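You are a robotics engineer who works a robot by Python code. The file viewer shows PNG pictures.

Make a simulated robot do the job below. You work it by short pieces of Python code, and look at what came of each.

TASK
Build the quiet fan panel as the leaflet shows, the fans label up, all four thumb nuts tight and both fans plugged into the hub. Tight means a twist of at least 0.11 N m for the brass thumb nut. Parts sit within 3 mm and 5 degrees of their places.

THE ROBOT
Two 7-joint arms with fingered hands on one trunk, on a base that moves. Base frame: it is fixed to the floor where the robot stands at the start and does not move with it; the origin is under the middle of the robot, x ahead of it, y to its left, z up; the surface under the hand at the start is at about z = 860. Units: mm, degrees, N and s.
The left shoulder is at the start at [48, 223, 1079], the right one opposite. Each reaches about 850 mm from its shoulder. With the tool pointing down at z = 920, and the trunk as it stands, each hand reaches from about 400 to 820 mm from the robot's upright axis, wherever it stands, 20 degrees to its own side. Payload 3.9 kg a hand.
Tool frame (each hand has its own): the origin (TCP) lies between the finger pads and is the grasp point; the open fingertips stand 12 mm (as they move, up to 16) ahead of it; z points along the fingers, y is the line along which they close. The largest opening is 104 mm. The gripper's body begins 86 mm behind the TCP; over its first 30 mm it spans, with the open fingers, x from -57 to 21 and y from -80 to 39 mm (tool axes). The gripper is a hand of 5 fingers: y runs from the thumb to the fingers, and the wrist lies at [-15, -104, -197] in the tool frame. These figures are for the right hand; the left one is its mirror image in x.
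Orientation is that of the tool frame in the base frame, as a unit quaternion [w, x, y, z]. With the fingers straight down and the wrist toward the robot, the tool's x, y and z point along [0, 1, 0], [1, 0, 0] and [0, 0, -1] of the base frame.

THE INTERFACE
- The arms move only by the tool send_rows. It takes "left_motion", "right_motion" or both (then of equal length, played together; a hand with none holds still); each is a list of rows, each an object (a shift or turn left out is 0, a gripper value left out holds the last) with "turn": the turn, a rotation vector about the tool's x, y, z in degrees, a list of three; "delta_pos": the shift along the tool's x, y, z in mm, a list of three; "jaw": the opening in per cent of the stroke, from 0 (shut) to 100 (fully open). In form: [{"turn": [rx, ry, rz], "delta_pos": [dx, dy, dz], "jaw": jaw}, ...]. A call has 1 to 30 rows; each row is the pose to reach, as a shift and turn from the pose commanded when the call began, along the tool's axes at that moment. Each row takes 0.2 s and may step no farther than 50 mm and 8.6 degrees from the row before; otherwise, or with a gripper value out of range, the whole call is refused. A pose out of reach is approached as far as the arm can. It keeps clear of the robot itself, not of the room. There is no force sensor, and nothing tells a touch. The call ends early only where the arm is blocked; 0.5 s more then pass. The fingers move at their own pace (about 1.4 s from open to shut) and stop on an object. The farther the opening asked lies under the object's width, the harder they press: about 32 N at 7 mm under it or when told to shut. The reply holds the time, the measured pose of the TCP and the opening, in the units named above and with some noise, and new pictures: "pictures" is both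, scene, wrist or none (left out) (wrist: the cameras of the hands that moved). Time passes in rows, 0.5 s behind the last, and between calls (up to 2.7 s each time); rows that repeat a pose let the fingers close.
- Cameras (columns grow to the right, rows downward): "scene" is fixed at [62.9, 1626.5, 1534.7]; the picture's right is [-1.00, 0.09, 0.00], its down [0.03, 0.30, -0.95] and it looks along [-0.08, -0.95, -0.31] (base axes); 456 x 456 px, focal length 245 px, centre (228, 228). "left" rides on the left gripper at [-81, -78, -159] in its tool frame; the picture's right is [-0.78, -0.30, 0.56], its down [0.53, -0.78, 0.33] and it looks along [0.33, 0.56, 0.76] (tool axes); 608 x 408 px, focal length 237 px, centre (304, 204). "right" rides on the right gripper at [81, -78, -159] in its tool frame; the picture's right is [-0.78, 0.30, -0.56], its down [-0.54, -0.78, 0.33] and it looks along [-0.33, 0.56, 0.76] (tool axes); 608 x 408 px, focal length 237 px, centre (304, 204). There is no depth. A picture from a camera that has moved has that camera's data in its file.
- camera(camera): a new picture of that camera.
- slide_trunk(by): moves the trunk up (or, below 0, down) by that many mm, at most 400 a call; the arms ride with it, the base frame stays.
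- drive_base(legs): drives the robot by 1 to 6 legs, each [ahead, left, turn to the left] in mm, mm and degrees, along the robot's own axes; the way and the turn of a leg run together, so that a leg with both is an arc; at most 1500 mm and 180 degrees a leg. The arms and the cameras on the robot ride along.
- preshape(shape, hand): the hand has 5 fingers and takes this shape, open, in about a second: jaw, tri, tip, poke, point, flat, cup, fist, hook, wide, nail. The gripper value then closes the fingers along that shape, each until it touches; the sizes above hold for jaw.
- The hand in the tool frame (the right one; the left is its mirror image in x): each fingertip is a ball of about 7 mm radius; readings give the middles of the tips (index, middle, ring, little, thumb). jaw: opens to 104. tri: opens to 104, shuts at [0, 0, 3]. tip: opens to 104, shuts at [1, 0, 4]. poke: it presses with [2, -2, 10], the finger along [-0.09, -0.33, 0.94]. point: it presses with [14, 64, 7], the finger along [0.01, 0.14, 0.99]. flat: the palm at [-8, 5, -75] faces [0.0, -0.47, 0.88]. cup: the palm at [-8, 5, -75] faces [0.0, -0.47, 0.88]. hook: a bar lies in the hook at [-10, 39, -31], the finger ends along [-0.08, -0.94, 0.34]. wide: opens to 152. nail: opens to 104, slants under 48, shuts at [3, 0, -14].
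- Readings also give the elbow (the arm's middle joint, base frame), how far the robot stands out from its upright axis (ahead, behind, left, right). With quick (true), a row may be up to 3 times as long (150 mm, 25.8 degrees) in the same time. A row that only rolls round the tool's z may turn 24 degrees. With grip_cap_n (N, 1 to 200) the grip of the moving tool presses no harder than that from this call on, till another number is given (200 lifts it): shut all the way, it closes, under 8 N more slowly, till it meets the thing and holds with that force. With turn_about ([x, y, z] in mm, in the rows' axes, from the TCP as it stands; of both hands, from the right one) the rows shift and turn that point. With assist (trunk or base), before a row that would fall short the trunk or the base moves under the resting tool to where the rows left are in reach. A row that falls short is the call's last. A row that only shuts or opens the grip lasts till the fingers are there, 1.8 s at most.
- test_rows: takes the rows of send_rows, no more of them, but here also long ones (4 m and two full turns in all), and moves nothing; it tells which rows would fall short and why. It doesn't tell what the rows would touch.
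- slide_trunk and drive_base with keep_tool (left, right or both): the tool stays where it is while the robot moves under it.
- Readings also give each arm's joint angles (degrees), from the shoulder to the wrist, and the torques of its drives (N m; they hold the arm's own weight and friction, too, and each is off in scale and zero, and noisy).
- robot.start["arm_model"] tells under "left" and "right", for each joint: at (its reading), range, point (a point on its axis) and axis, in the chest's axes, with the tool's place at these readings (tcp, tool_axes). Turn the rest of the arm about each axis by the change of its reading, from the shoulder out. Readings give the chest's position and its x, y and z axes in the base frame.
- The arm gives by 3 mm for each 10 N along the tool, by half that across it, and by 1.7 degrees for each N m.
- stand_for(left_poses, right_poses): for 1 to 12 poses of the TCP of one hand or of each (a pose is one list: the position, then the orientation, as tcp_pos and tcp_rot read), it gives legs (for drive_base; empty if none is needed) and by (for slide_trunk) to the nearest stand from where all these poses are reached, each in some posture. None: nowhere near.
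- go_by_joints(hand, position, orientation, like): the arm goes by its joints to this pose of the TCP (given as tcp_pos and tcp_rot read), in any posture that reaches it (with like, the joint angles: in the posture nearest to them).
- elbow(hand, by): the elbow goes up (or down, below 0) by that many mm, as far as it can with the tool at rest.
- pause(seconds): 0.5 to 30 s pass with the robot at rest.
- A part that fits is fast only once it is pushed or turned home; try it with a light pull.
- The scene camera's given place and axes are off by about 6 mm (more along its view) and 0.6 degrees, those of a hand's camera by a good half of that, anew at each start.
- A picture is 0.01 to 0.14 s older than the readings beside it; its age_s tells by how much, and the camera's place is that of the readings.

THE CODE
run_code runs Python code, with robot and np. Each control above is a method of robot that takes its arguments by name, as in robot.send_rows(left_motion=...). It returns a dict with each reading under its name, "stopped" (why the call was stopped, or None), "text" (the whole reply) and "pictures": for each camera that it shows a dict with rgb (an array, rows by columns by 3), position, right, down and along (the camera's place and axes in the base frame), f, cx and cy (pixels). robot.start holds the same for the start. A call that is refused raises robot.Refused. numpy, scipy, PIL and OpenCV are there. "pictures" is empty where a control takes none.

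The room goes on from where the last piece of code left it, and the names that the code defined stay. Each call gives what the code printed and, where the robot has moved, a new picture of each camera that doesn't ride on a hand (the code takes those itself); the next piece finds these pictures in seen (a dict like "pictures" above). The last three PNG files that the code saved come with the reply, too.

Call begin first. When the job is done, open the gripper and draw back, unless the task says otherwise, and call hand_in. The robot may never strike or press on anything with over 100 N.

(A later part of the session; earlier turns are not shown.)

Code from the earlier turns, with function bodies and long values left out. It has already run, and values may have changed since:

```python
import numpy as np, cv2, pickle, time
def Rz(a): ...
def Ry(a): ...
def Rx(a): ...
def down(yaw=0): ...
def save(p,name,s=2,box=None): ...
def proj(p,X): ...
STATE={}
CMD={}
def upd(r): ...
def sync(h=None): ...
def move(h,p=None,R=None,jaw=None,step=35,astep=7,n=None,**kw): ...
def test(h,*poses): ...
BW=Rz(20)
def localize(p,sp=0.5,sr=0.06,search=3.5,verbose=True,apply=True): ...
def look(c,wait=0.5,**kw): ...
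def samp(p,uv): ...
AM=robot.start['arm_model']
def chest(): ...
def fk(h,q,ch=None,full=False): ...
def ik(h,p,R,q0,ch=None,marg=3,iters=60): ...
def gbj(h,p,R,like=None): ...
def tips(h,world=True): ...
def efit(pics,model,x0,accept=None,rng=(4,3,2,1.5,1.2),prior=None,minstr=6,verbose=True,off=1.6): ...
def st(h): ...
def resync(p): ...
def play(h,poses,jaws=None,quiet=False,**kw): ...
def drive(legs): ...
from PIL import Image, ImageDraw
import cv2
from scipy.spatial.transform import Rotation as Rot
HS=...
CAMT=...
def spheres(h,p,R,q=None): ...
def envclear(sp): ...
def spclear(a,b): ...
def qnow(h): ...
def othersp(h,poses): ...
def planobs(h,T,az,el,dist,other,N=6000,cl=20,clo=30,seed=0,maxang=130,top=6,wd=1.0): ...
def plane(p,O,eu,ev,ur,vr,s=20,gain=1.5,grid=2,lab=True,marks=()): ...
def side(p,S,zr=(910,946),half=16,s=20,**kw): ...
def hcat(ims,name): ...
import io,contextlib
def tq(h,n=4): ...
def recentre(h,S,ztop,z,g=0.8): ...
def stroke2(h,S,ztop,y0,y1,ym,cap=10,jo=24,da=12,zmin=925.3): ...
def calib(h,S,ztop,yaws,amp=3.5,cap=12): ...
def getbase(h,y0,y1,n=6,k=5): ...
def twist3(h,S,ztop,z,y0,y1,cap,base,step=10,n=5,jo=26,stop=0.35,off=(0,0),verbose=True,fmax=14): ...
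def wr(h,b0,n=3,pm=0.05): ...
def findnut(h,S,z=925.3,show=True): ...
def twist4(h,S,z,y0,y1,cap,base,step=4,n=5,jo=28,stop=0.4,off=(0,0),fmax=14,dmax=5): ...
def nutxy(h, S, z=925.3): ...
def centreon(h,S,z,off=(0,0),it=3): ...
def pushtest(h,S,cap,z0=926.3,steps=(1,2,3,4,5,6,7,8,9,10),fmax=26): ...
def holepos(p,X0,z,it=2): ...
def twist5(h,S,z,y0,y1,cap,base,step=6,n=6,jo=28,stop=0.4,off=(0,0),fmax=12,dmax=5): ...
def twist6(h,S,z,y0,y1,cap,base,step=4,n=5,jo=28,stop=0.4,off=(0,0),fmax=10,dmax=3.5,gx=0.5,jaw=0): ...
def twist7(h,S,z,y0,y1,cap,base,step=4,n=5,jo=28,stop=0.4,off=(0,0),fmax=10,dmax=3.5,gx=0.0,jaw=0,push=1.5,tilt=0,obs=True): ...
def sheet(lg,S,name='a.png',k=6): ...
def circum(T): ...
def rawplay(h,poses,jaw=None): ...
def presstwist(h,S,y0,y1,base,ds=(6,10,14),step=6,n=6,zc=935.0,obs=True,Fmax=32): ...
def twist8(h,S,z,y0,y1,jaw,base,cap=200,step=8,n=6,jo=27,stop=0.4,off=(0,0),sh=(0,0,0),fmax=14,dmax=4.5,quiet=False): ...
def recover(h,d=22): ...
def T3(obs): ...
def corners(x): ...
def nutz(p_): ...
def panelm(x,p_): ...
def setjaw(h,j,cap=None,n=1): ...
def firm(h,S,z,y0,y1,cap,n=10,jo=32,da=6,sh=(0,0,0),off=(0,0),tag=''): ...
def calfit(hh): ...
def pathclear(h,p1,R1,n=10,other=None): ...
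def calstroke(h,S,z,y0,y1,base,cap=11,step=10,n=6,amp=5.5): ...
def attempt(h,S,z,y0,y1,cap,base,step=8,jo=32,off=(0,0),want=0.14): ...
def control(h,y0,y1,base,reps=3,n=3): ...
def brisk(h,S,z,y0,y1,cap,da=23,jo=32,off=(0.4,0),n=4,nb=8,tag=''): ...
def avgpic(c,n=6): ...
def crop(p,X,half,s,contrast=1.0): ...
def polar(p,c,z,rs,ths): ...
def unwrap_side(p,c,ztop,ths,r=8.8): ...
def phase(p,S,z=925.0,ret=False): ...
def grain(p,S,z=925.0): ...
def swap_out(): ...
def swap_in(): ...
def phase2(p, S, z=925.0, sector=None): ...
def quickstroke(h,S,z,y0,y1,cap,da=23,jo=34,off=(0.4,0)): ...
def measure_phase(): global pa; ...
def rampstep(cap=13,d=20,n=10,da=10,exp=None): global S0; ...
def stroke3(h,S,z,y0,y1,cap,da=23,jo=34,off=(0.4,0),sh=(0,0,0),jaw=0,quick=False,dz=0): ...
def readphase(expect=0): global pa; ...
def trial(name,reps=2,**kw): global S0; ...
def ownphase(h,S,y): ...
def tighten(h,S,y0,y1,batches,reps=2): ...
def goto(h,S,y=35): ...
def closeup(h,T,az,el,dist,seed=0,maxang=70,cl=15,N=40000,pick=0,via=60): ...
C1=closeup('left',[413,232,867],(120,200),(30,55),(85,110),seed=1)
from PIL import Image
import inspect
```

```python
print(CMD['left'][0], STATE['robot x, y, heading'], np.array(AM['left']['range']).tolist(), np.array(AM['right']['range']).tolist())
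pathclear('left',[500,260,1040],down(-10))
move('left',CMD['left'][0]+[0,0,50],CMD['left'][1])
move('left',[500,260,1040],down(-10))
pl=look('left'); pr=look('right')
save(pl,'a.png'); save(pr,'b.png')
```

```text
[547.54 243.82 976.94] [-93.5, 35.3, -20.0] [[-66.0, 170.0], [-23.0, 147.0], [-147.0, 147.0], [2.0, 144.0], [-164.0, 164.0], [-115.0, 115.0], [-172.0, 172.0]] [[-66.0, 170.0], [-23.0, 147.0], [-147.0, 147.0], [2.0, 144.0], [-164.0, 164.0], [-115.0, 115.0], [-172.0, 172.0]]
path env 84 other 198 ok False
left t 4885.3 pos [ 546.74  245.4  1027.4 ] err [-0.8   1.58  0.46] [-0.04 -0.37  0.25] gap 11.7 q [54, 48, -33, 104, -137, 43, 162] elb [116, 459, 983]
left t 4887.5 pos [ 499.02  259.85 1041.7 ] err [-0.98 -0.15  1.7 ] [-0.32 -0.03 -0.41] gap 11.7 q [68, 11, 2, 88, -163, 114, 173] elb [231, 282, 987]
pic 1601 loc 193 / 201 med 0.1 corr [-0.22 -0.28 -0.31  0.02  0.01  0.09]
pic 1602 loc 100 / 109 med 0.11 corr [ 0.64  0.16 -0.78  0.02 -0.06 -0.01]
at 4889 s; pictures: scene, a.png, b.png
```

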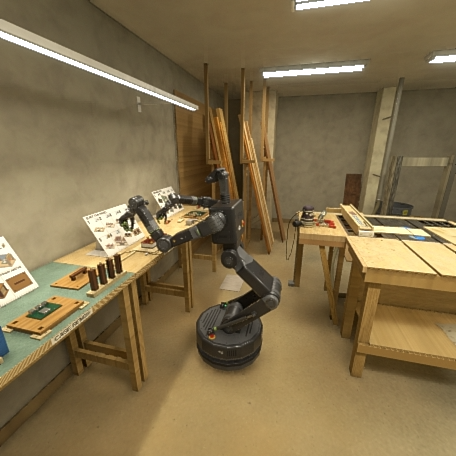

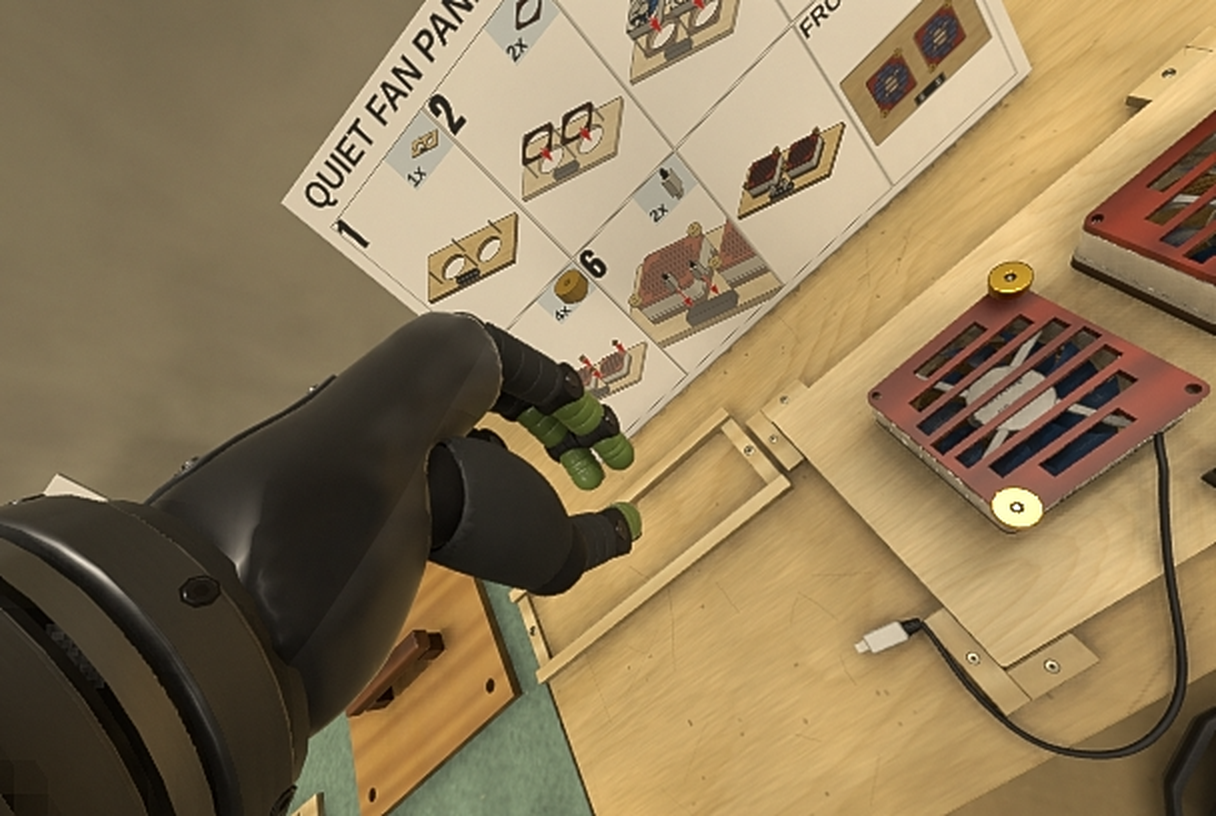

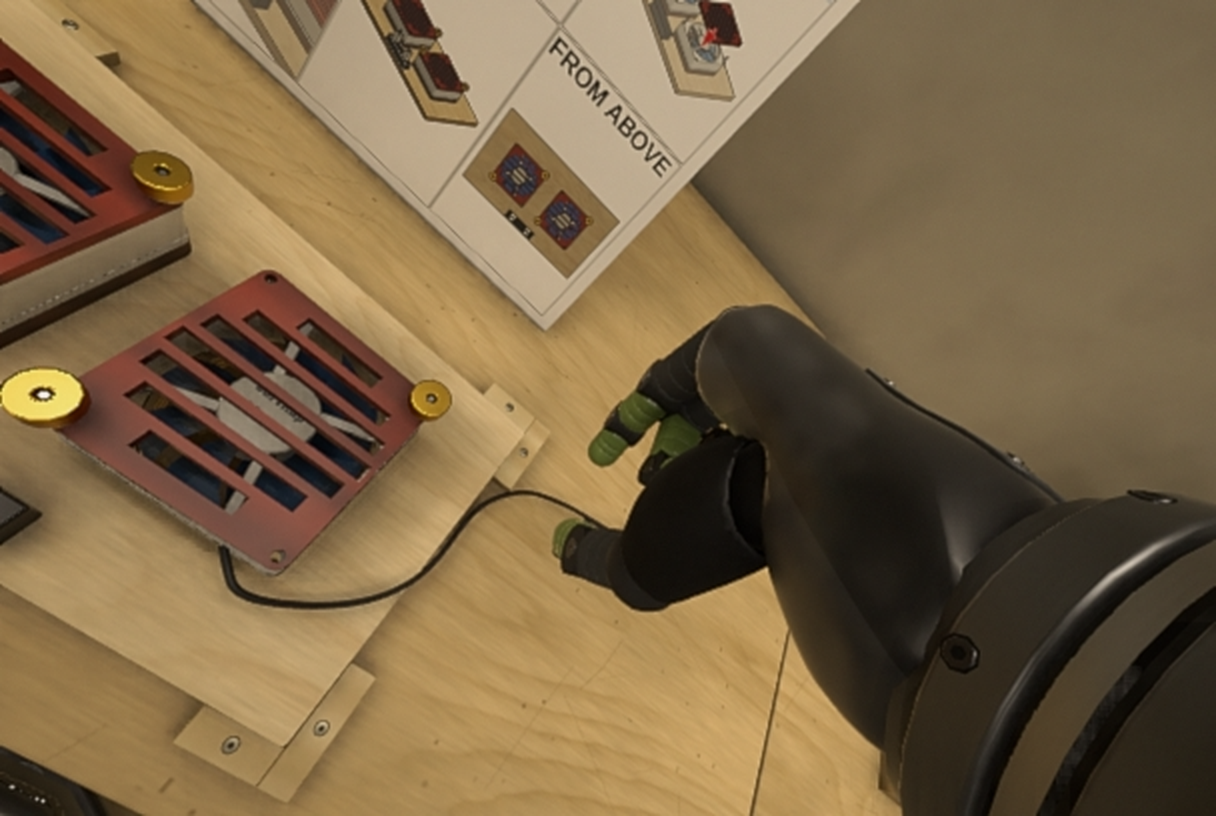

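```python
q,ok=ik('left',np.array([480,330,1080.]),down(-10),[91,37,-75,92,62,-76,45]); print(q,ok,qnow('right'))
q2,ok2=ik('left',np.array([480,330,1080.]),down(-10),[91,37,75,92,-62,-76,-45]); print(q2,ok2)
print(fk('left',q,full=True)[2][3], fk('left',q2,full=True)[2][3])
print(chest())
```

```text
[100.16  55.75 -67.5   85.62  78.25 -81.9   18.79] True [ 91.4  36.7 -74.8  92.5  61.6 -76.4  45. ]
[  90.06  -15.72   51.31   85.63  -42.4  -110.31  -55.88] True
[ 138.09  484.46 1140.43] [ 257.39  149.4  1100.27]
(array([-101.85,   -0.57, 1119.7 ]), array([[ 1.  ,  0.01,  0.09],
       [-0.01,  1.  , -0.  ],
       [-0.09,  0.  ,  1.  ]]))
at 4889 s; pictures: none, as the robot has not moved
```

```python
gbj('left',[480,330,1080.],down(-10),like=q)
def ikbest(h,p,R,ch=None,N=12,seed=0,q0=None):
    rg=np.array(AM[h]['range']); g=np.random.default_rng(seed); best=None
    for k in range(N):
        s=np.array([70,45,-50,90,50,-50,30.])+g.normal(0,35,7) if q0 is None or k>0 else np.array(q0,float)
        q,ok=ik(h,np.array(p,float),R,s,ch,marg=8)
        if ok:
            m=np.minimum(q-rg[:,0],rg[:,1]-q).min(); el=fk(h,q,ch,True)[2][3]
            sc=min(m,25)+ (0 if el[2]>980 else (el[2]-980)/5)
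            if best is None or sc>best[0]: best=(sc,q,m,el)
    return best
def Rins(h,th,yaw=0):
    R=Ry(-th)@down(90 if h=='right' else -90)
    return Rz(yaw)@R
print(Rins('right',55).round(2)); print(Rins('left',55).round(2))
cp,cR=chest()
for h,y in (('right',58),('left',14),('left',58)):
  for dx,dy in ((0,0),(-100,0),(0,100),(-100,100),(0,-100),(-100,-100)):
    out=[]
    for th in (30,45,55,70):
        b=ikbest(h,[387.5,y,902],Rins(h,th),(cp+[dx,dy,0],cR),N=6)
        out.append('-' if b is None else '%d m%.0f e%s'%(th,b[2],b[3].round(-1).astype(int)))
    print(h,y,dx,dy,out)
```

```text
None
left t 4894.5 pos [ 480.37  328.93 1080.9 ] err [ 0.37 -1.07  0.9 ] [-0.4  -0.12 -0.25] gap 11.7 q [97, 55, -62, 86, 77, -84, 18] elb [140, 482, 1132]
[[-0.57  0.    0.82]
 [ 0.    1.    0.  ]
 [-0.82  0.   -0.57]]
[[ 0.57  0.    0.82]
 [ 0.   -1.    0.  ]
 [ 0.82  0.   -0.57]]
right 58 0 0 ['30 m37 e[ 240 -340 1130]', '45 m29 e[ 230 -350 1080]', '55 m26 e[ 230 -350 1040]', '70 m24 e[ 210 -350  990]']
right 58 -100 0 ['30 m42 e[ 150 -310 1080]', '45 m36 e[ 150 -310 1150]', '55 m44 e[ 140 -330 1100]', '70 m43 e[ 130 -340 1030]']
right 58 0 100 ['30 m30 e[ 190 -330 1090]', '45 m21 e[ 160 -330 1020]', '55 m18 e[ 160 -340 1020]', '70 m16 e[ 180 -330 1090]']
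right 58 -100 100 ['30 m54 e[ 120 -290 1090]', '45 m44 e[ 110 -300 1110]', '55 m39 e[ 110 -310 1120]', '70 m36 e[  80 -320 1030]']
right 58 0 -100 ['30 m30 e[ 260 -340 1120]', '45 m31 e[ 260 -350 1080]', '55 m31 e[ 250 -350 1050]', '70 m31 e[ 240 -350 1000]']
right 58 -100 -100 ['30 m25 e[ 160 -310 1080]', '45 m26 e[ 160 -320 1140]', '55 m28 e[ 160 -330 1090]', '70 m30 e[ 150 -340 1030]']
left 14 0 0 ['30 m31 e[ 210  410 1120]', '45 m23 e[ 190  410 1010]', '55 m19 e[ 200  420 1050]', '70 m17 e[ 190  420 1020]']
left 14 -100 0 ['30 m53 e[ 130  370 1080]', '45 m27 e[ 130  360 1180]', '55 m40 e[ 120  390 1100]', '70 m37 e[ 100  400 1030]']
left 14 0 100 ['30 m40 e[ 250  410 1120]', '45 m32 e[ 250  420 1070]', '55 m29 e[ 240  420 1040]', '70 m27 e[220 420 990]']
left 14 -100 100 ['30 m37 e[ 160  390 1080]', '45 m38 e[ 160  390 1140]', '55 m41 e[ 160  400 1090]', '70 m42 e[ 140  410 1030]']
left 14 0 -100 ['30 m27 e[ 140  370 1050]', '45 m19 e[ 130  390 1100]', '55 m15 e[ 130  390 1090]', '70 m13 e[ 100  400 1040]']
left 14 -100 -100 ['30 m52 e[  90  330 1090]', '45 m41 e[  80  350 1120]', '55 m27 e[  80  350 1150]', '70 m34 e[  50  370 1040]']
left 58 0 0 ['30 m29 e[ 180  440 1070]', '45 m20 e[ 180  450 1100]', '55 m17 e[140 450 990]', '70 m15 e[ 150  460 1010]']
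left 58 -100 0 ['30 m53 e[ 110  400 1080]', '45 m43 e[ 100  420 1100]', '55 m38 e[ 100  420 1120]', '70 m35 e[  80  430 1030]']
left 58 0 100 ['30 m35 e[ 240  460 1130]', '45 m27 e[ 230  460 1070]', '55 m24 e[ 220  470 1030]', '70 m22 e[200 470 980]']
left 58 -100 100 ['30 m27 e[ 150  400 1190]', '45 m36 e[ 150  430 1150]', '55 m45 e[ 140  440 1100]', '70 m41 e[ 130  450 1030]']
left 58 0 -100 ['30 m28 e[ 110  390 1030]', '45 m19 e[  80  400 1000]', '55 m16 e[ 60 410 990]', '70 m14 e[  60  420 1050]']
left 58 -100 -100 ['30 m52 e[  70  360 1090]', '45 m41 e[  50  370 1120]', '55 m37 e[  50  380 1120]', '70 m34 e[  20  390 1050]']
at 4895 s; pictures: scene
```

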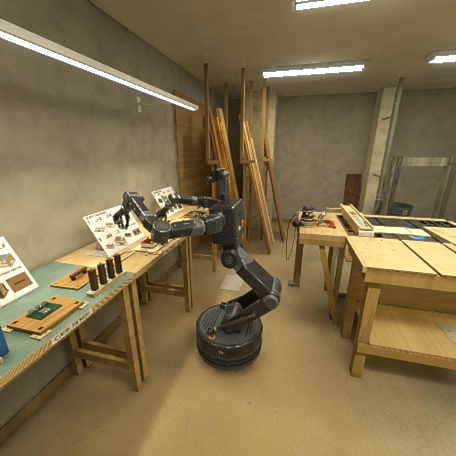

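```python
for dx,dy in ((0,0),(0,100),(0,150),(-50,100),(-50,150),(-50,200)):
    out=[]
    for p_,R_ in (([413,230,872],Rx(5)@down(0)),([420,275,872],Rx(32)@down(0)),([387.5,58,902],Rins('right',58))):
        b=ikbest('right',p_,R_,(cp+[dx,dy,0],cR),N=6)
        out.append('-' if b is None else 'm%.0f e%s q%s'%(b[2],b[3].round(-1).astype(int),b[1].round(0).astype(int)))
    print(dx,dy,out)
def boxedges(c,half,R,t,C,n=6,shr=0.8):
    # visible edges of a box (centre c in the part frame); returns points, tangents, silhouette flag
    X=[];T=[];S=[]
    Cl=R.T@(C-t)-c
    for a in range(3):
        b,d=(a+1)%3,(a+2)%3
        for sb in(-1,1):
            for sd in(-1,1):
                vb=Cl[b]*sb>half[b]; vd=Cl[d]*sd>half[d]
                if not(vb or vd): continue
                for u in np.linspace(-shr,shr,n):
                    v=np.zeros(3); v[a]=u*half[a]; v[b]=sb*half[b]; v[d]=sd*half[d]
                    e=np.zeros(3); e[a]=1
                    X.append(t+R@(c+v)); T.append(R@e); S.append(vb!=vd)
    return np.array(X),np.array(T),np.array(S)
def wire(c,half,R,t):
    L=[]
    for a in range(3):
        b,d=(a+1)%3,(a+2)%3
        for sb in(-1,1):
            for sd in(-1,1):
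                v=np.zeros((2,3)); v[:,a]=[-half[a],half[a]]; v[:,b]=sb*half[b]; v[:,d]=sd*half[d]
                L.append(t+(c+v)@R.T)
    return L
PD=dict(L=20,W=13.5,T=9,l=7.5,w=10,t=5)
# plug frame: origin body centre, z toward nose, x wide, y thin
def plugwire(t,R,D=None):
    D=D or PD
    return wire(np.zeros(3),np.array([D['W'],D['T'],D['L']])/2,R,t)+wire(np.array([0,0,D['L']/2+D['l']/2]),np.array([D['w'],D['t'],D['l']])/2,R,t)
def ovl(p,X,half,s,lines,col=(255,0,0),gain=1.2):
    u,v=proj(p,np.array(X,float)); us=u+(np.arange(2*half*s)+0.5)/s-half; vs=v+(np.arange(2*half*s)+0.5)/s-half
    U,V=np.meshgrid(us,vs); out=cv2.remap(p['rgb'].astype(np.float32),U.astype(np.float32),V.astype(np.float32),cv2.INTER_CUBIC)
    out=np.clip(255*(np.clip(out,0,255)/255)**(1/gain),0,255).astype(np.uint8)
    I=Image.fromarray(out).convert('RGBA'); L=Image.new('RGBA',I.size); d=ImageDraw.Draw(L)
    for ln in lines:
        uv=(proj(p,np.array(ln,float))-[u-half,v-half])*s-0.5
        d.line([tuple(a) for a in uv],fill=col+(150,),width=1)
    return Image.alpha_composite(I,L).convert('RGB')
RB=np.array([[0,0,1.],[1,0,0],[0,1,0]]).T
print(np.linalg.det(RB))
tB=np.array([413,227,867.15])
hcat([ovl(C1,tB,85,4,plugwire(tB,RB)),ovl(pl,tB,25,13,plugwire(tB,RB))],'a.png')
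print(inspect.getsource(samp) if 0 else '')
```

```text
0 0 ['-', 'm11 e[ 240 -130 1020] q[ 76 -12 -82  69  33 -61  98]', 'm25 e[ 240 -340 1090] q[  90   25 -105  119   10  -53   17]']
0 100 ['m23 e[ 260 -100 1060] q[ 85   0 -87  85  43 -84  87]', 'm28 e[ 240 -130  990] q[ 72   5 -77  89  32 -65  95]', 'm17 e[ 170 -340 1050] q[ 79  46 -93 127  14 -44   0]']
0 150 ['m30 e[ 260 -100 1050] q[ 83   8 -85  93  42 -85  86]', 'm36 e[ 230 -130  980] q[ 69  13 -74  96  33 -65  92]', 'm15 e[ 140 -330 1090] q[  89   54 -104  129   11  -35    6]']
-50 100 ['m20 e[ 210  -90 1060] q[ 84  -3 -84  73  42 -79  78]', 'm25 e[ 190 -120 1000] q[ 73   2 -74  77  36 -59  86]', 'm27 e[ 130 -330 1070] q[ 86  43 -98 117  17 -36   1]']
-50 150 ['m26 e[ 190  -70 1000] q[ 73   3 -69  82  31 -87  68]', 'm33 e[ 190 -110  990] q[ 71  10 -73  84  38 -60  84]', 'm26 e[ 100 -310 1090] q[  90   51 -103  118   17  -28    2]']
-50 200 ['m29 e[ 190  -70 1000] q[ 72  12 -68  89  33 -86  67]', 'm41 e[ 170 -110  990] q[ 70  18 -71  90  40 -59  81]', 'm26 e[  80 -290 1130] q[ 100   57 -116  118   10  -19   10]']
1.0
at 4895 s; pictures: a.png
```

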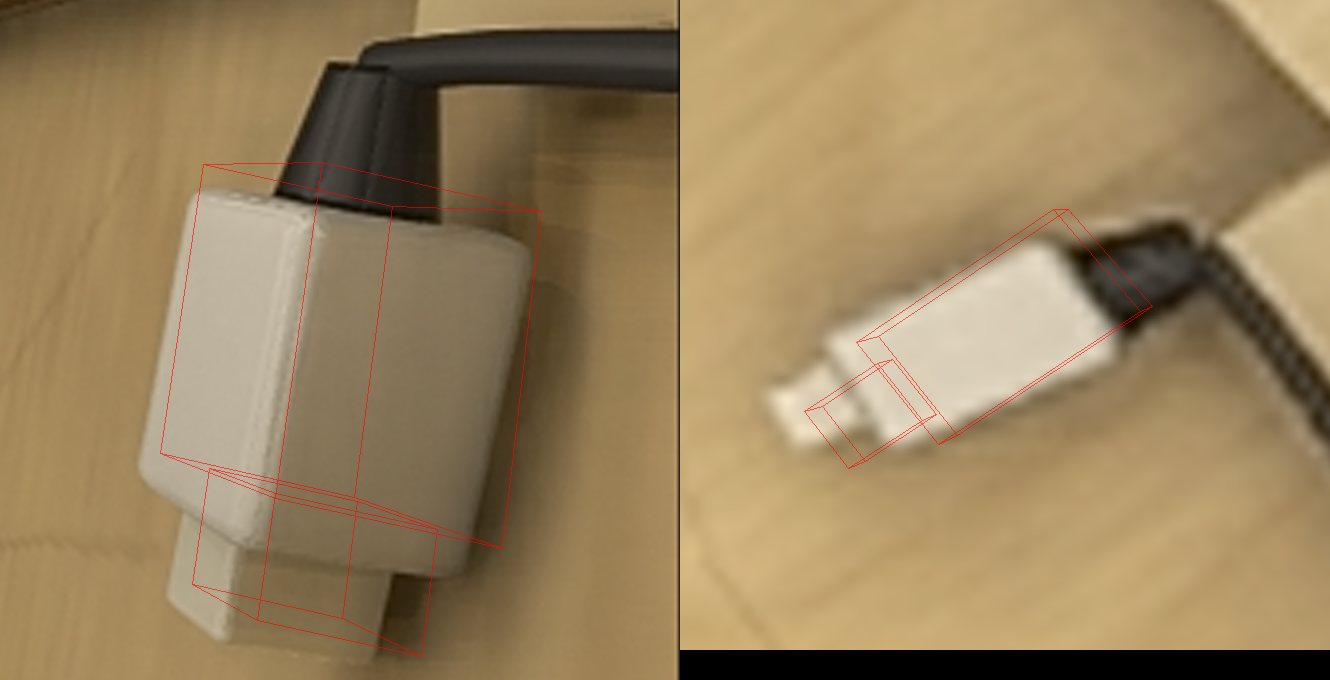

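```python
def rayhit(C,P,c,half):
    # does the line from C through P meet the box? returns entry parameter (1 = at P), inf if none
    d=P-C; d=np.where(np.abs(d)<1e-9,1e-9,d)
    t1=(c-half-C)/d; t2=(c+half-C)/d
    tn=np.minimum(t1,t2).max(1); tf=np.maximum(t1,t2).min(1)
    return np.where(tn<tf,tn,np.inf)
def plugpts(t,R,p,D=None,sel=None,n=10):
    D=D or PD; C=R.T@(p['position']-t)
    B=[(np.zeros(3),np.array([D['W'],D['T'],D['L']])/2,1.0),(np.array([0,0,D['L']/2+D['l']/2]),np.array([D['w'],D['t'],D['l']])/2,0.35)]
    X=[];T=[];K=[];G=[]
    for ib,(c,half,r) in enumerate(B):
        for a in range(3):
            b,d=(a+1)%3,(a+2)%3
            for sb in(-1,1):
                for sd in(-1,1):
                    v=np.zeros((n,3)); v[:,a]=np.linspace(-1,1,n)*(half[a]-r-0.6); v[:,b]=sb*(half[b]-r); v[:,d]=sd*(half[d]-r); v+=c
                    e=np.zeros(3); e[a]=1; o=np.zeros(3); o[b]=sb; o[d]=sd
                    nn=np.cross(v-C,e); nn/=np.linalg.norm(nn,axis=1,keepdims=True); nn*=np.sign(nn@o)[:,None]
                    k=(nn[:,b]*sb>0)&(nn[:,d]*sd>0)
                    if ib==1 and ((b==2 and sb<0) or (d==2 and sd<0)): k[:]=False
                    X.append(v+r*nn); T.append(np.tile(e,(n,1))); K.append(k); G.append(np.full(n,ib))
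    X=np.concatenate(X);T=np.concatenate(T);K=np.concatenate(K);G=np.concatenate(G)
    if sel is None:
        K&=~((G==0)&np.isfinite(rayhit(C,X,B[1][0],B[1][1]+0.6)))
        K&=~((G==1)&np.isfinite(rayhit(C,X,B[0][0],B[0][1]+0.3)))
        K&=~np.isfinite(rayhit(C,X,np.array([0,0,-D['L']/2-5]),np.array([4,4,5.2])))
        return K
    return t+X[sel]@R.T,T[sel]@R.T
def fitplug(pics,t,R,free=(0,1,2,3,4,5),dims=False,rng=(4,3,2,1.5,1.2),prior=None,accept=None,minstr=6,verbose=True):
    free=list(free); t=np.array(t,float); D=dict(PD); keys=list(PD)
    def un(x):
        v=np.zeros(6); v[free]=x[:len(free)]; D_=dict(D)
        if dims: D_={k:D[k]+x[len(free)+i] for i,k in enumerate(keys)}
        return t+v[:3],Rot.from_rotvec(np.radians(v[3:])).as_matrix()@R,D_
    for rr in (rng[:2],rng[2:]):
        SEL={id(p):plugpts(t,R,p,D) for p in pics}
        def model(x,p):
            t_,R_,D_=un(x); return plugpts(t_,R_,p,D_,SEL[id(p)])
        nx=len(free)+(6 if dims else 0)
        pr_=list(np.array(prior if prior is not None else [5,5,5,15,15,15.])[free])+([1]*6 if dims else [])
        x=efit(pics,model,np.zeros(nx),accept,rng=rr,prior=pr_,minstr=minstr,verbose=verbose)
        t,R,D=un(x)
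    return (t,R,D) if dims else (t,R)
tB=np.array([414,230.5,867.15]); RB_=Rz(-10)@RB
tB,RB_=fitplug([C1,pl],tB,RB_,free=(0,1,5),rng=(8,5,3,2,1.5))
tB,RB_,D_=fitplug([C1,pl],tB,RB_,free=(0,1,2,5),dims=True,rng=(3,2,1.5,1.2))
print(tB,RB_[:,2],D_)
hcat([ovl(C1,tB,85,4,plugwire(tB,RB_,D_)),ovl(pl,tB,25,13,plugwire(tB,RB_,D_))],'a.png')
```

```text
fit [-1.07 -1.19  1.22] n [58, 78] med 0.69 inl 0.4 sd [0.04 0.02 0.2 ]
fit [-0.59  0.09 -2.17] n [39, 78] med 0.25 inl 0.72 sd [0.04 0.03 0.16]
fit [ 0.07  0.1   0.43  2.02 -0.08 -0.33  0.03 -0.26  0.09 -0.57] n [46, 70] med 0.11 inl 0.87 sd [0.04 0.05 0.06 0.21 0.1  0.17 0.09 0.08 0.1  0.1 ]
fit [ 0.02  0.01 -0.05 -0.24  0.06  0.31 -0.12 -0.05  0.17 -0.12] n [42, 80] med 0.14 inl 0.86 sd [0.05 0.05 0.07 0.2  0.11 0.21 0.13 0.1  0.13 0.11]
[412.43 229.5  867.53] [0.16 0.99 0.  ] {'L': np.float64(19.975968618936413), 'W': np.float64(13.478766258600803), 'T': np.float64(8.906285838784694), 'l': np.float64(7.194986697975555), 'w': np.float64(10.255355624497174), 't': np.float64(4.313094823741905)}
at 4895 s; pictures: a.png
```

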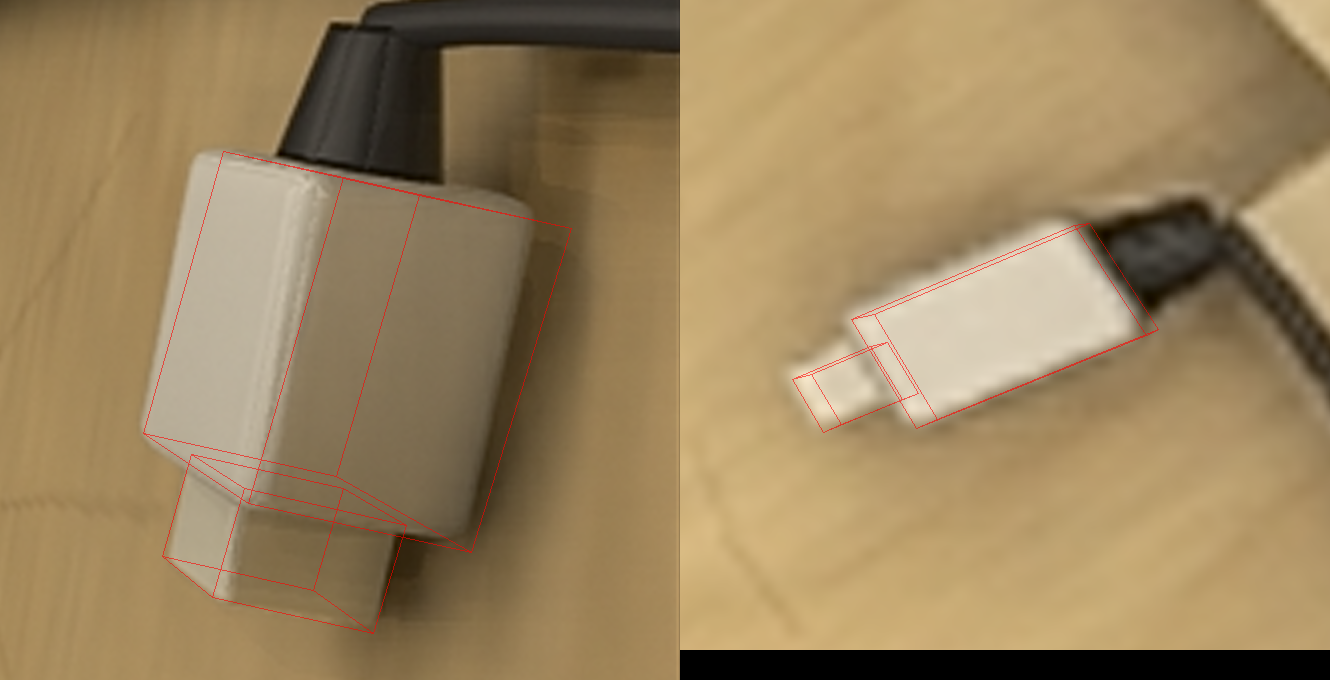

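```python
ims=[]
for y0 in (-3,-7):
    t_,R_=fitplug([C1,pl],[413.3,229.6,867.6],Rz(y0)@RB,rng=(5,3,2,1.5),minstr=10)
    t_,R_,D_=fitplug([C1,pl],t_,R_,dims=True,rng=(3,2,1.5,1.2))
    print(t_,R_.round(3),{k:round(float(v),2) for k,v in D_.items()})
hcat([ovl(C1,t_,85,4,plugwire(t_,R_,D_)),ovl(pl,t_,25,13,plugwire(t_,R_,D_))],'a.png')
print(C1['nloc'])
```

```text
fit [-1.11 -0.45  1.01 -5.37  1.35 -7.42] n [61, 78] med 0.27 inl 0.73 sd [0.05 0.03 0.06 0.29 0.45 0.25]
fit [ 0.05  0.   -0.12  0.35  0.3   0.43] n [41, 76] med 0.19 inl 0.86 sd [0.06 0.04 0.07 0.36 0.52 0.36]
fit [ 0.04  0.28  0.26  0.08  0.57  0.1   0.75  0.56 -0.04 -0.68 -0.13 -0.53] n [62, 76] med 0.14 inl 0.94 sd [0.05 0.05 0.05 0.26 0.59 0.25 0.09 0.1  0.13 0.09 0.07 0.08]
fit [ 0.02 -0.12 -0.03  0.06 -0.74  0.26 -0.19 -0.06  0.13  0.18  0.08 -0.02] n [61, 71] med 0.12 inl 0.97 sd [0.06 0.03 0.06 0.29 0.74 0.29 0.07 0.12 0.16 0.06 0.08 0.09]
[412.3  229.32 868.73] [[ 0.03  0.99  0.17]
 [ 0.08 -0.17  0.98]
 [ 1.   -0.02 -0.09]] {'L': 20.57, 'W': 14.0, 'T': 9.08, 'l': 7.0, 'w': 9.96, 't': 4.45}
fit [-1.11 -0.44  1.01 -5.36  1.53 -3.44] n [60, 78] med 0.27 inl 0.74 sd [0.05 0.03 0.06 0.28 0.45 0.25]
fit [ 0.05 -0.   -0.11  0.39  0.3   0.43] n [41, 76] med 0.19 inl 0.87 sd [0.06 0.04 0.07 0.36 0.52 0.36]
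fit [ 0.04  0.28  0.26  0.09  0.57  0.12  0.75  0.56 -0.04 -0.68 -0.13 -0.53] n [62, 76] med 0.14 inl 0.94 sd [0.05 0.05 0.05 0.26 0.59 0.25 0.09 0.1  0.13 0.09 0.07 0.08]
fit [ 0.02 -0.12 -0.03  0.06 -0.74  0.26 -0.19 -0.06  0.13  0.18  0.08 -0.02] n [61, 71] med 0.12 inl 0.97 sd [0.06 0.03 0.06 0.29 0.74 0.29 0.07 0.12 0.16 0.06 0.08 0.09]
[412.3  229.32 868.73] [[ 0.03  0.99  0.17]
 [ 0.08 -0.17  0.98]
 [ 1.   -0.02 -0.09]] {'L': 20.57, 'W': 14.0, 'T': 9.08, 'l': 7.0, 'w': 9.96, 't': 4.45}
57
at 4895 s; pictures: a.png
```

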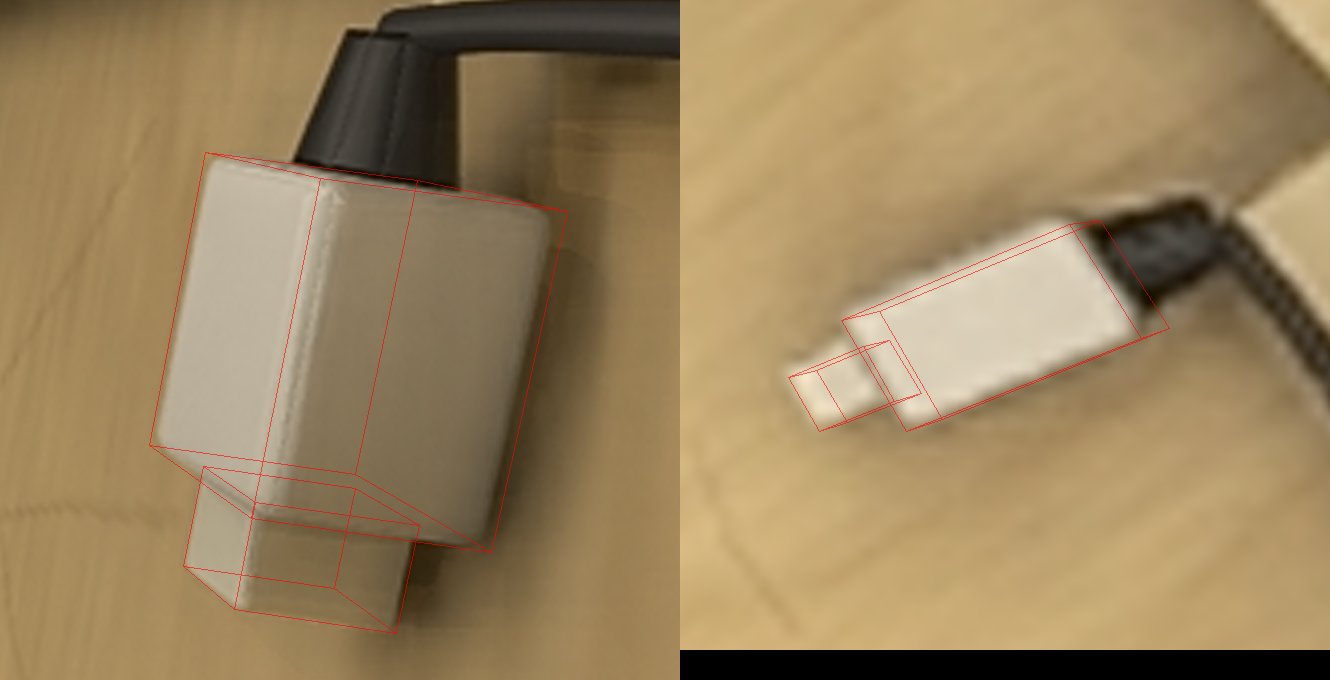

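```python
PD=dict(L=20.4,W=14,T=9,l=7,w=10,t=4.5)
tB,RBp=t_,R_
move('right',[480,-120,1030],down(10))
drive([[-40,150,0]])
print(chest()[0])
pr=look('right'); save(pr,'a.png')
```

```text
right t 4895.4 pos [ 478.09 -123.85 1027.9 ] err [-1.91 -3.85 -2.1 ] [ 0.    0.   -0.14] gap 23.6 q [96, 34, -72, 94, 65, -83, 47] elb [213, -393, 1131]
None [-81.3, 189.3, -20.7]
pic 1603 loc 169 / 179 med 0.12 corr [ 0.63  0.63  0.81  0.06  0.06 -0.02]
pic 1604 loc 62 / 71 med 0.17 corr [ 0.06 -0.85  0.   -0.   -0.   -0.05]
left t 4898.1 pos [ 439.84  479.77 1080.  ] err [-0.29  0.18 -0.24] [ 0.08 -0.05 -0.03] gap 11.7 q [97, 55, -63, 86, 76, -84, 18] elb [99, 629, 1132]
right t 4898.1 pos [ 437.96   27.34 1029.5 ] err [-0.69  0.62  0.47] [-0.02  0.03 -0.1 ] gap 23.6 q [96, 34, -72, 94, 65, -83, 47] elb [175, -245, 1129]
[-141.43  150.29 1119.9 ]
pic 1605 loc 168 / 177 med 0.12 corr [ 0.72  0.65  0.92  0.06  0.05 -0.02]
at 4899 s; pictures: scene, a.png
```

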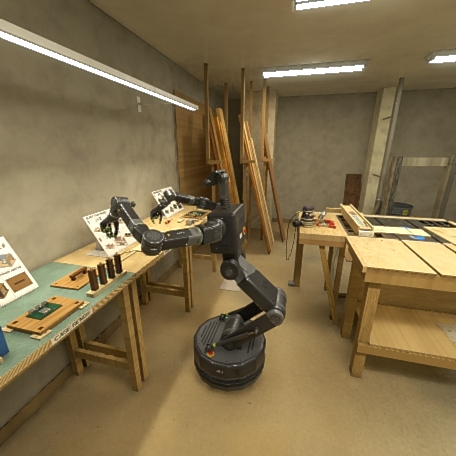

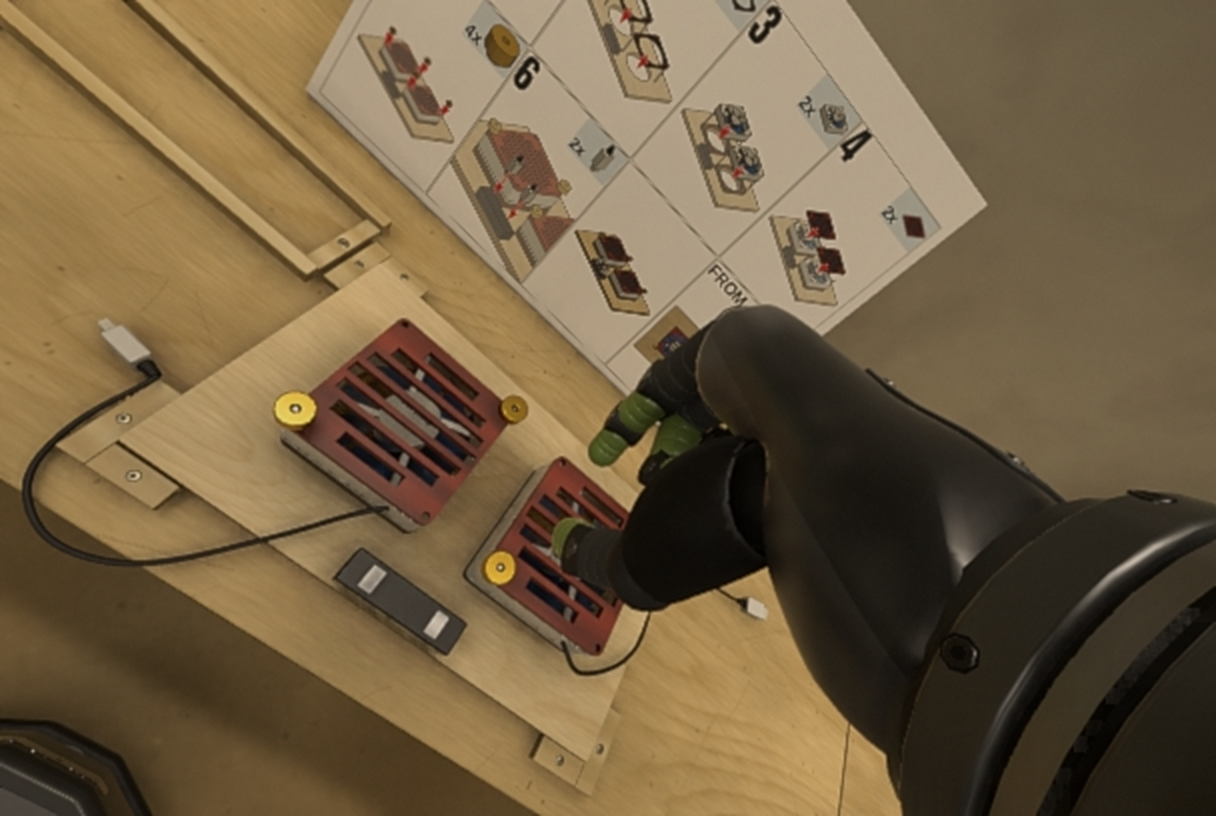

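```python
oth=spheres('left',*CMD['left'],qnow('left'))
res=planobs('right',[387.5,45,888],(0,360),(58,89),(95,135),oth,N=40000,cl=12,clo=30,maxang=90,top=8,wd=1)
```

```text
0 p [265. -43. 856.] z [-0.45 -0.08 -0.89] D 96 az 129 el 65 uv -185 -141 ang 74 q [  98.   30. -105.  103.   84. -111.  123.] cl 18 319 elb [ 189. -219. 1129.]
1 p [264. -27. 859.] z [-0.45 -0.01 -0.89] D 95 az 106 el 70 uv -181 -94 ang 83 q [  99.   27. -106.  100.   90. -111.  132.] cl 27 306 elb [ 196. -203. 1135.]
2 p [253. -16. 871.] z [-0.67  0.18 -0.72] D 98 az 84 el 79 uv -149 -140 ang 81 q [  93.   32.  -95.   94.   96. -112.  113.] cl 20 335 elb [ 183. -230. 1105.]
3 p [245.  27. 830.] z [-0.46  0.6  -0.66] D 96 az 234 el 73 uv -177 -150 ang 87 q [ 70.  43. -71. 106.  87. -98. 122.] cl 25 403 elb [ 127. -279. 1015.]
4 p [287. -60. 911.] z [-0.6  -0.33 -0.73] D 99 az 88 el 62 uv -201 -91 ang 78 q [ 114.   16. -126.   90.   98. -112.  105.] cl 27 282 elb [ 202. -144. 1211.]
5 p [272. -52. 924.] z [-0.71 -0.26 -0.66] D 96 az 73 el 63 uv -234 -101 ang 87 q [ 117.   11. -132.   85.  111. -112.  105.] cl 21 278 elb [ 202. -117. 1227.]
6 p [258. -17. 837.] z [-0.38  0.23 -0.9 ] D 97 az 171 el 79 uv -223 -98 ang 83 q [  84.   36.  -87.  106.   80. -111.  134.] cl 29 345 elb [ 166. -249. 1065.]
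7 p [276. -48. 905.] z [-0.73 -0.15 -0.66] D 99 az 74 el 66 uv -164 -119 ang 79 q [ 110.   20. -119.   86.  103. -112.   97.] cl 29 302 elb [ 201. -169. 1188.]
286 cands
at 4899 s; pictures: none, as the robot has not moved
```

```python
H1=closeup('right',[387.5,45,888],(0,360),(65,89),(110,150),maxang=35,cl=15,N=40000,via=50)
hcat([ortho_:=plane(H1,[387.5,36,888],[0,-1,0],[1,0,0],(-42,42),(-14,14),s=16,grid=0)],'a.png'); print(H1['position'],H1['nloc'],CMD['right'][0])
```

```text
none 0 cands

Traceback (most recent call last):
  File "code229", line 2, in <module>
    hcat([ortho_:=plane(H1,[387.5,36,888],[0,-1,0],[1,0,0],(-42,42),(-14,14),s=16,grid=0)],'a.png'); print(H1['position'],H1['nloc'],CMD['right'][0])
                  ~~~~~^^^^^^^^^^^^^^^^^^^^^^^^^^^^^^^^^^^^^^^^^^^^^^^^^^^^^^^^^^^^^^^^^^
  File "code121", line 5, in plane
    uv=np.array(proj(p,X.reshape(-1,3))).reshape(U.shape+(2,)).astype(np.float32)
                ~~~~^^^^^^^^^^^^^^^^^^^
TypeError: 'NoneType' object is not subscriptable
at 4899 s; pictures: none, as the robot has not moved
```

```python
res=planobs('right',[387.5,45,888],(0,360),(55,89),(110,165),oth,N=30000,cl=20,clo=30,maxang=50,top=8,wd=0.6)
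hcat([plane(pr,[387.5,36,888],[0,-1,0],[1,0,0],(-42,42),(-14,14),s=16,grid=0)],'a.png')
```

```text
0 p [326. -82. 930.] z [-0.3  -0.55 -0.78] D 147 az 142 el 56 uv -158 -137 ang 49 q [ 108.   30. -109.  106.   66. -111.   79.] cl 33 300 elb [ 182. -219. 1178.]
1 p [339. -82. 915.] z [-0.2  -0.28 -0.94] D 154 az 145 el 74 uv -218 -32 ang 50 q [  98.   37.  -96.  109.   58. -112.   94.] cl 22 325 elb [ 167. -255. 1130.]
2 p [463. -30. 973.] z [ 0.41 -0.55 -0.73] D 158 az 152 el 58 uv -229 12 ang 45 q [ 95.  37. -92. 107.  27. -82.  40.] cl 26 325 elb [ 169. -252. 1118.]
3 p [453. -44. 970.] z [ 0.3  -0.5  -0.81] D 163 az 118 el 63 uv -239 130 ang 41 q [ 94.  33. -93. 105.  24. -98.  68.] cl 23 296 elb [ 182. -233. 1113.]
4 p [316. -56. 914.] z [-0.46 -0.22 -0.86] D 160 az 126 el 71 uv -134 -88 ang 49 q [  98.   34.  -93.  101.   73. -112.   84.] cl 26 310 elb [ 177. -239. 1131.]
5 p [350. -86. 931.] z [-0.21 -0.32 -0.92] D 161 az 134 el 77 uv -236 -11 ang 50 q [ 101.   36.  -98.  106.   60. -112.   91.] cl 28 319 elb [ 171. -248. 1145.]
6 p [416. -86. 971.] z [ 0.16 -0.72 -0.68] D 163 az 171 el 56 uv -186 -141 ang 48 q [ 99.  38. -94. 108.  39. -97.  34.] cl 24 327 elb [ 165. -258. 1136.]
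7 cands
at 4899 s; pictures: a.png
```

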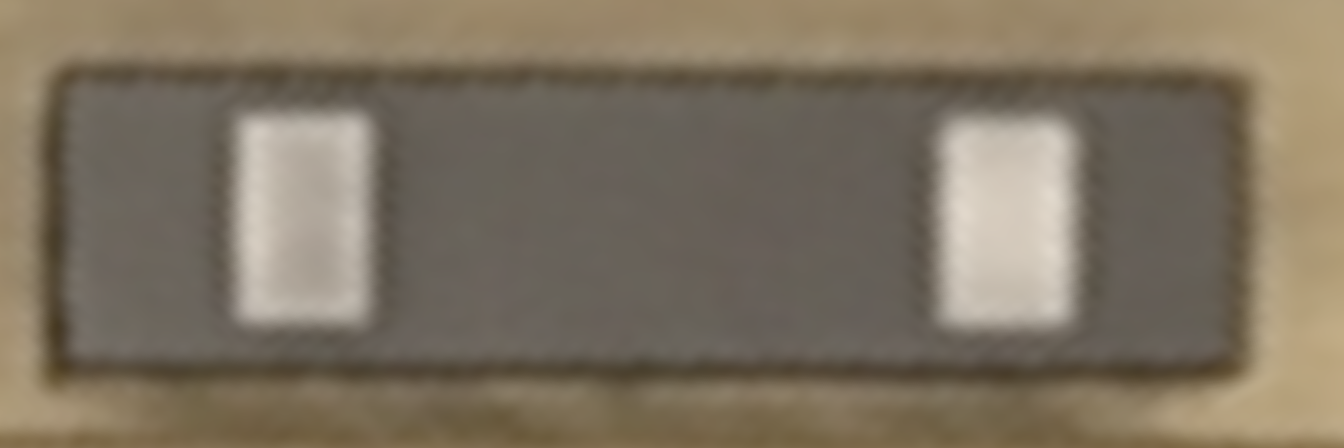

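```python
with contextlib.redirect_stdout(io.StringIO()): res=planobs('right',[387.5,45,888],(0,360),(58,89),(95,135),oth,N=40000,cl=12,clo=30,maxang=90,top=8,wd=1)
p_,R_,q_=res[6]
pathclear('right',p_+[-20,0,130],R_)
pv=CMD['right'][0].copy(),CMD['right'][1].copy()
print(test('right',(p_+[-20,0,130],R_),(p_,R_)))
p_,R_,q_=res[4]
pathclear('right',p_+[0,0,80],R_)
print(test('right',(p_+[0,0,80],R_),(p_,R_)))
```

```text
path env 66 other 238 ok True
every row is in reach
right fingertips at the last pose, as now bent (base frame): [[235.0, -120.0, 826.0], [242.0, -117.0, 883.0], [229.0, -117.0, 896.0], [220.0, -118.0, 904.0], [237.0, -83.0, 841.0]]
path env 72 other 225 ok True
every row is in reach
right fingertips at the last pose, as now bent (base frame): [[250.0, -174.0, 907.0], [274.0, -148.0, 951.0], [267.0, -146.0, 968.0], [263.0, -147.0, 980.0], [243.0, -135.0, 910.0]]
at 4899 s; pictures: scene
```

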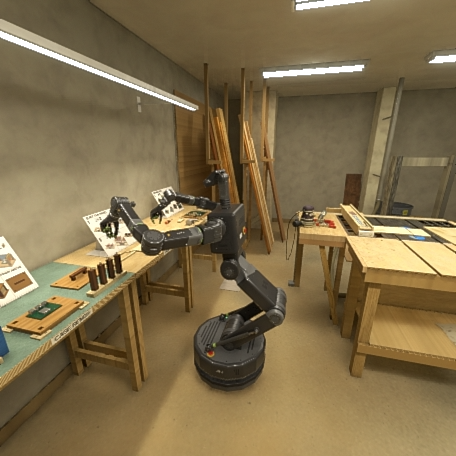

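```python
p_,R_,q_=res[6]
move('right',p_+[-10,0,130],R_); move('right',p_,R_,step=20)
H1=avgpic('right',3); print(H1['position'],H1['nloc'])
move('right',p_+[-10,0,130],R_); move('right',*pv)
hcat([plane(H1,[387.5,36,888],[0,-1,0],[1,0,0],(-42,42),(-14,14),s=16,grid=0,gain=1)],'a.png')
Image.fromarray(np.clip(H1['rgb'],0,255).astype(np.uint8)).resize((1216,816),Image.BICUBIC).save('b.png')
```

```text
right t 4901.6 pos [246.93 -17.07 967.3 ] err [-0.82 -0.41  0.32] [-0.15 -0.18 -0.19] gap 23.6 q [105, 36, -91, 108, 101, -115, 137] elb [165, -254, 1171]
right t 4903.5 pos [256.14 -16.06 837.7 ] err [-1.61  0.6   0.72] [-0.12 -0.29 -0.21] gap 23.6 q [101, 34, -110, 106, 92, -96, 136] elb [178, -241, 1142]
[360.96  47.21 984.2 ] 0
right t 4906.3 pos [245.19 -16.96 966.2 ] err [-2.56 -0.3  -0.78] [-0.05 -0.14 -0.21] gap 23.6 q [119, 34, -109, 108, 108, -102, 133] elb [150, -246, 1233]
right t 4909.4 pos [ 439.2    27.15 1028.7 ] err [ 0.55  0.43 -0.33] [-0.02  0.03 -0.01] gap 23.6 q [116, 35, -101, 94, 78, -66, 53] elb [153, -249, 1217]
at 4909 s; pictures: scene, a.png, b.png
```

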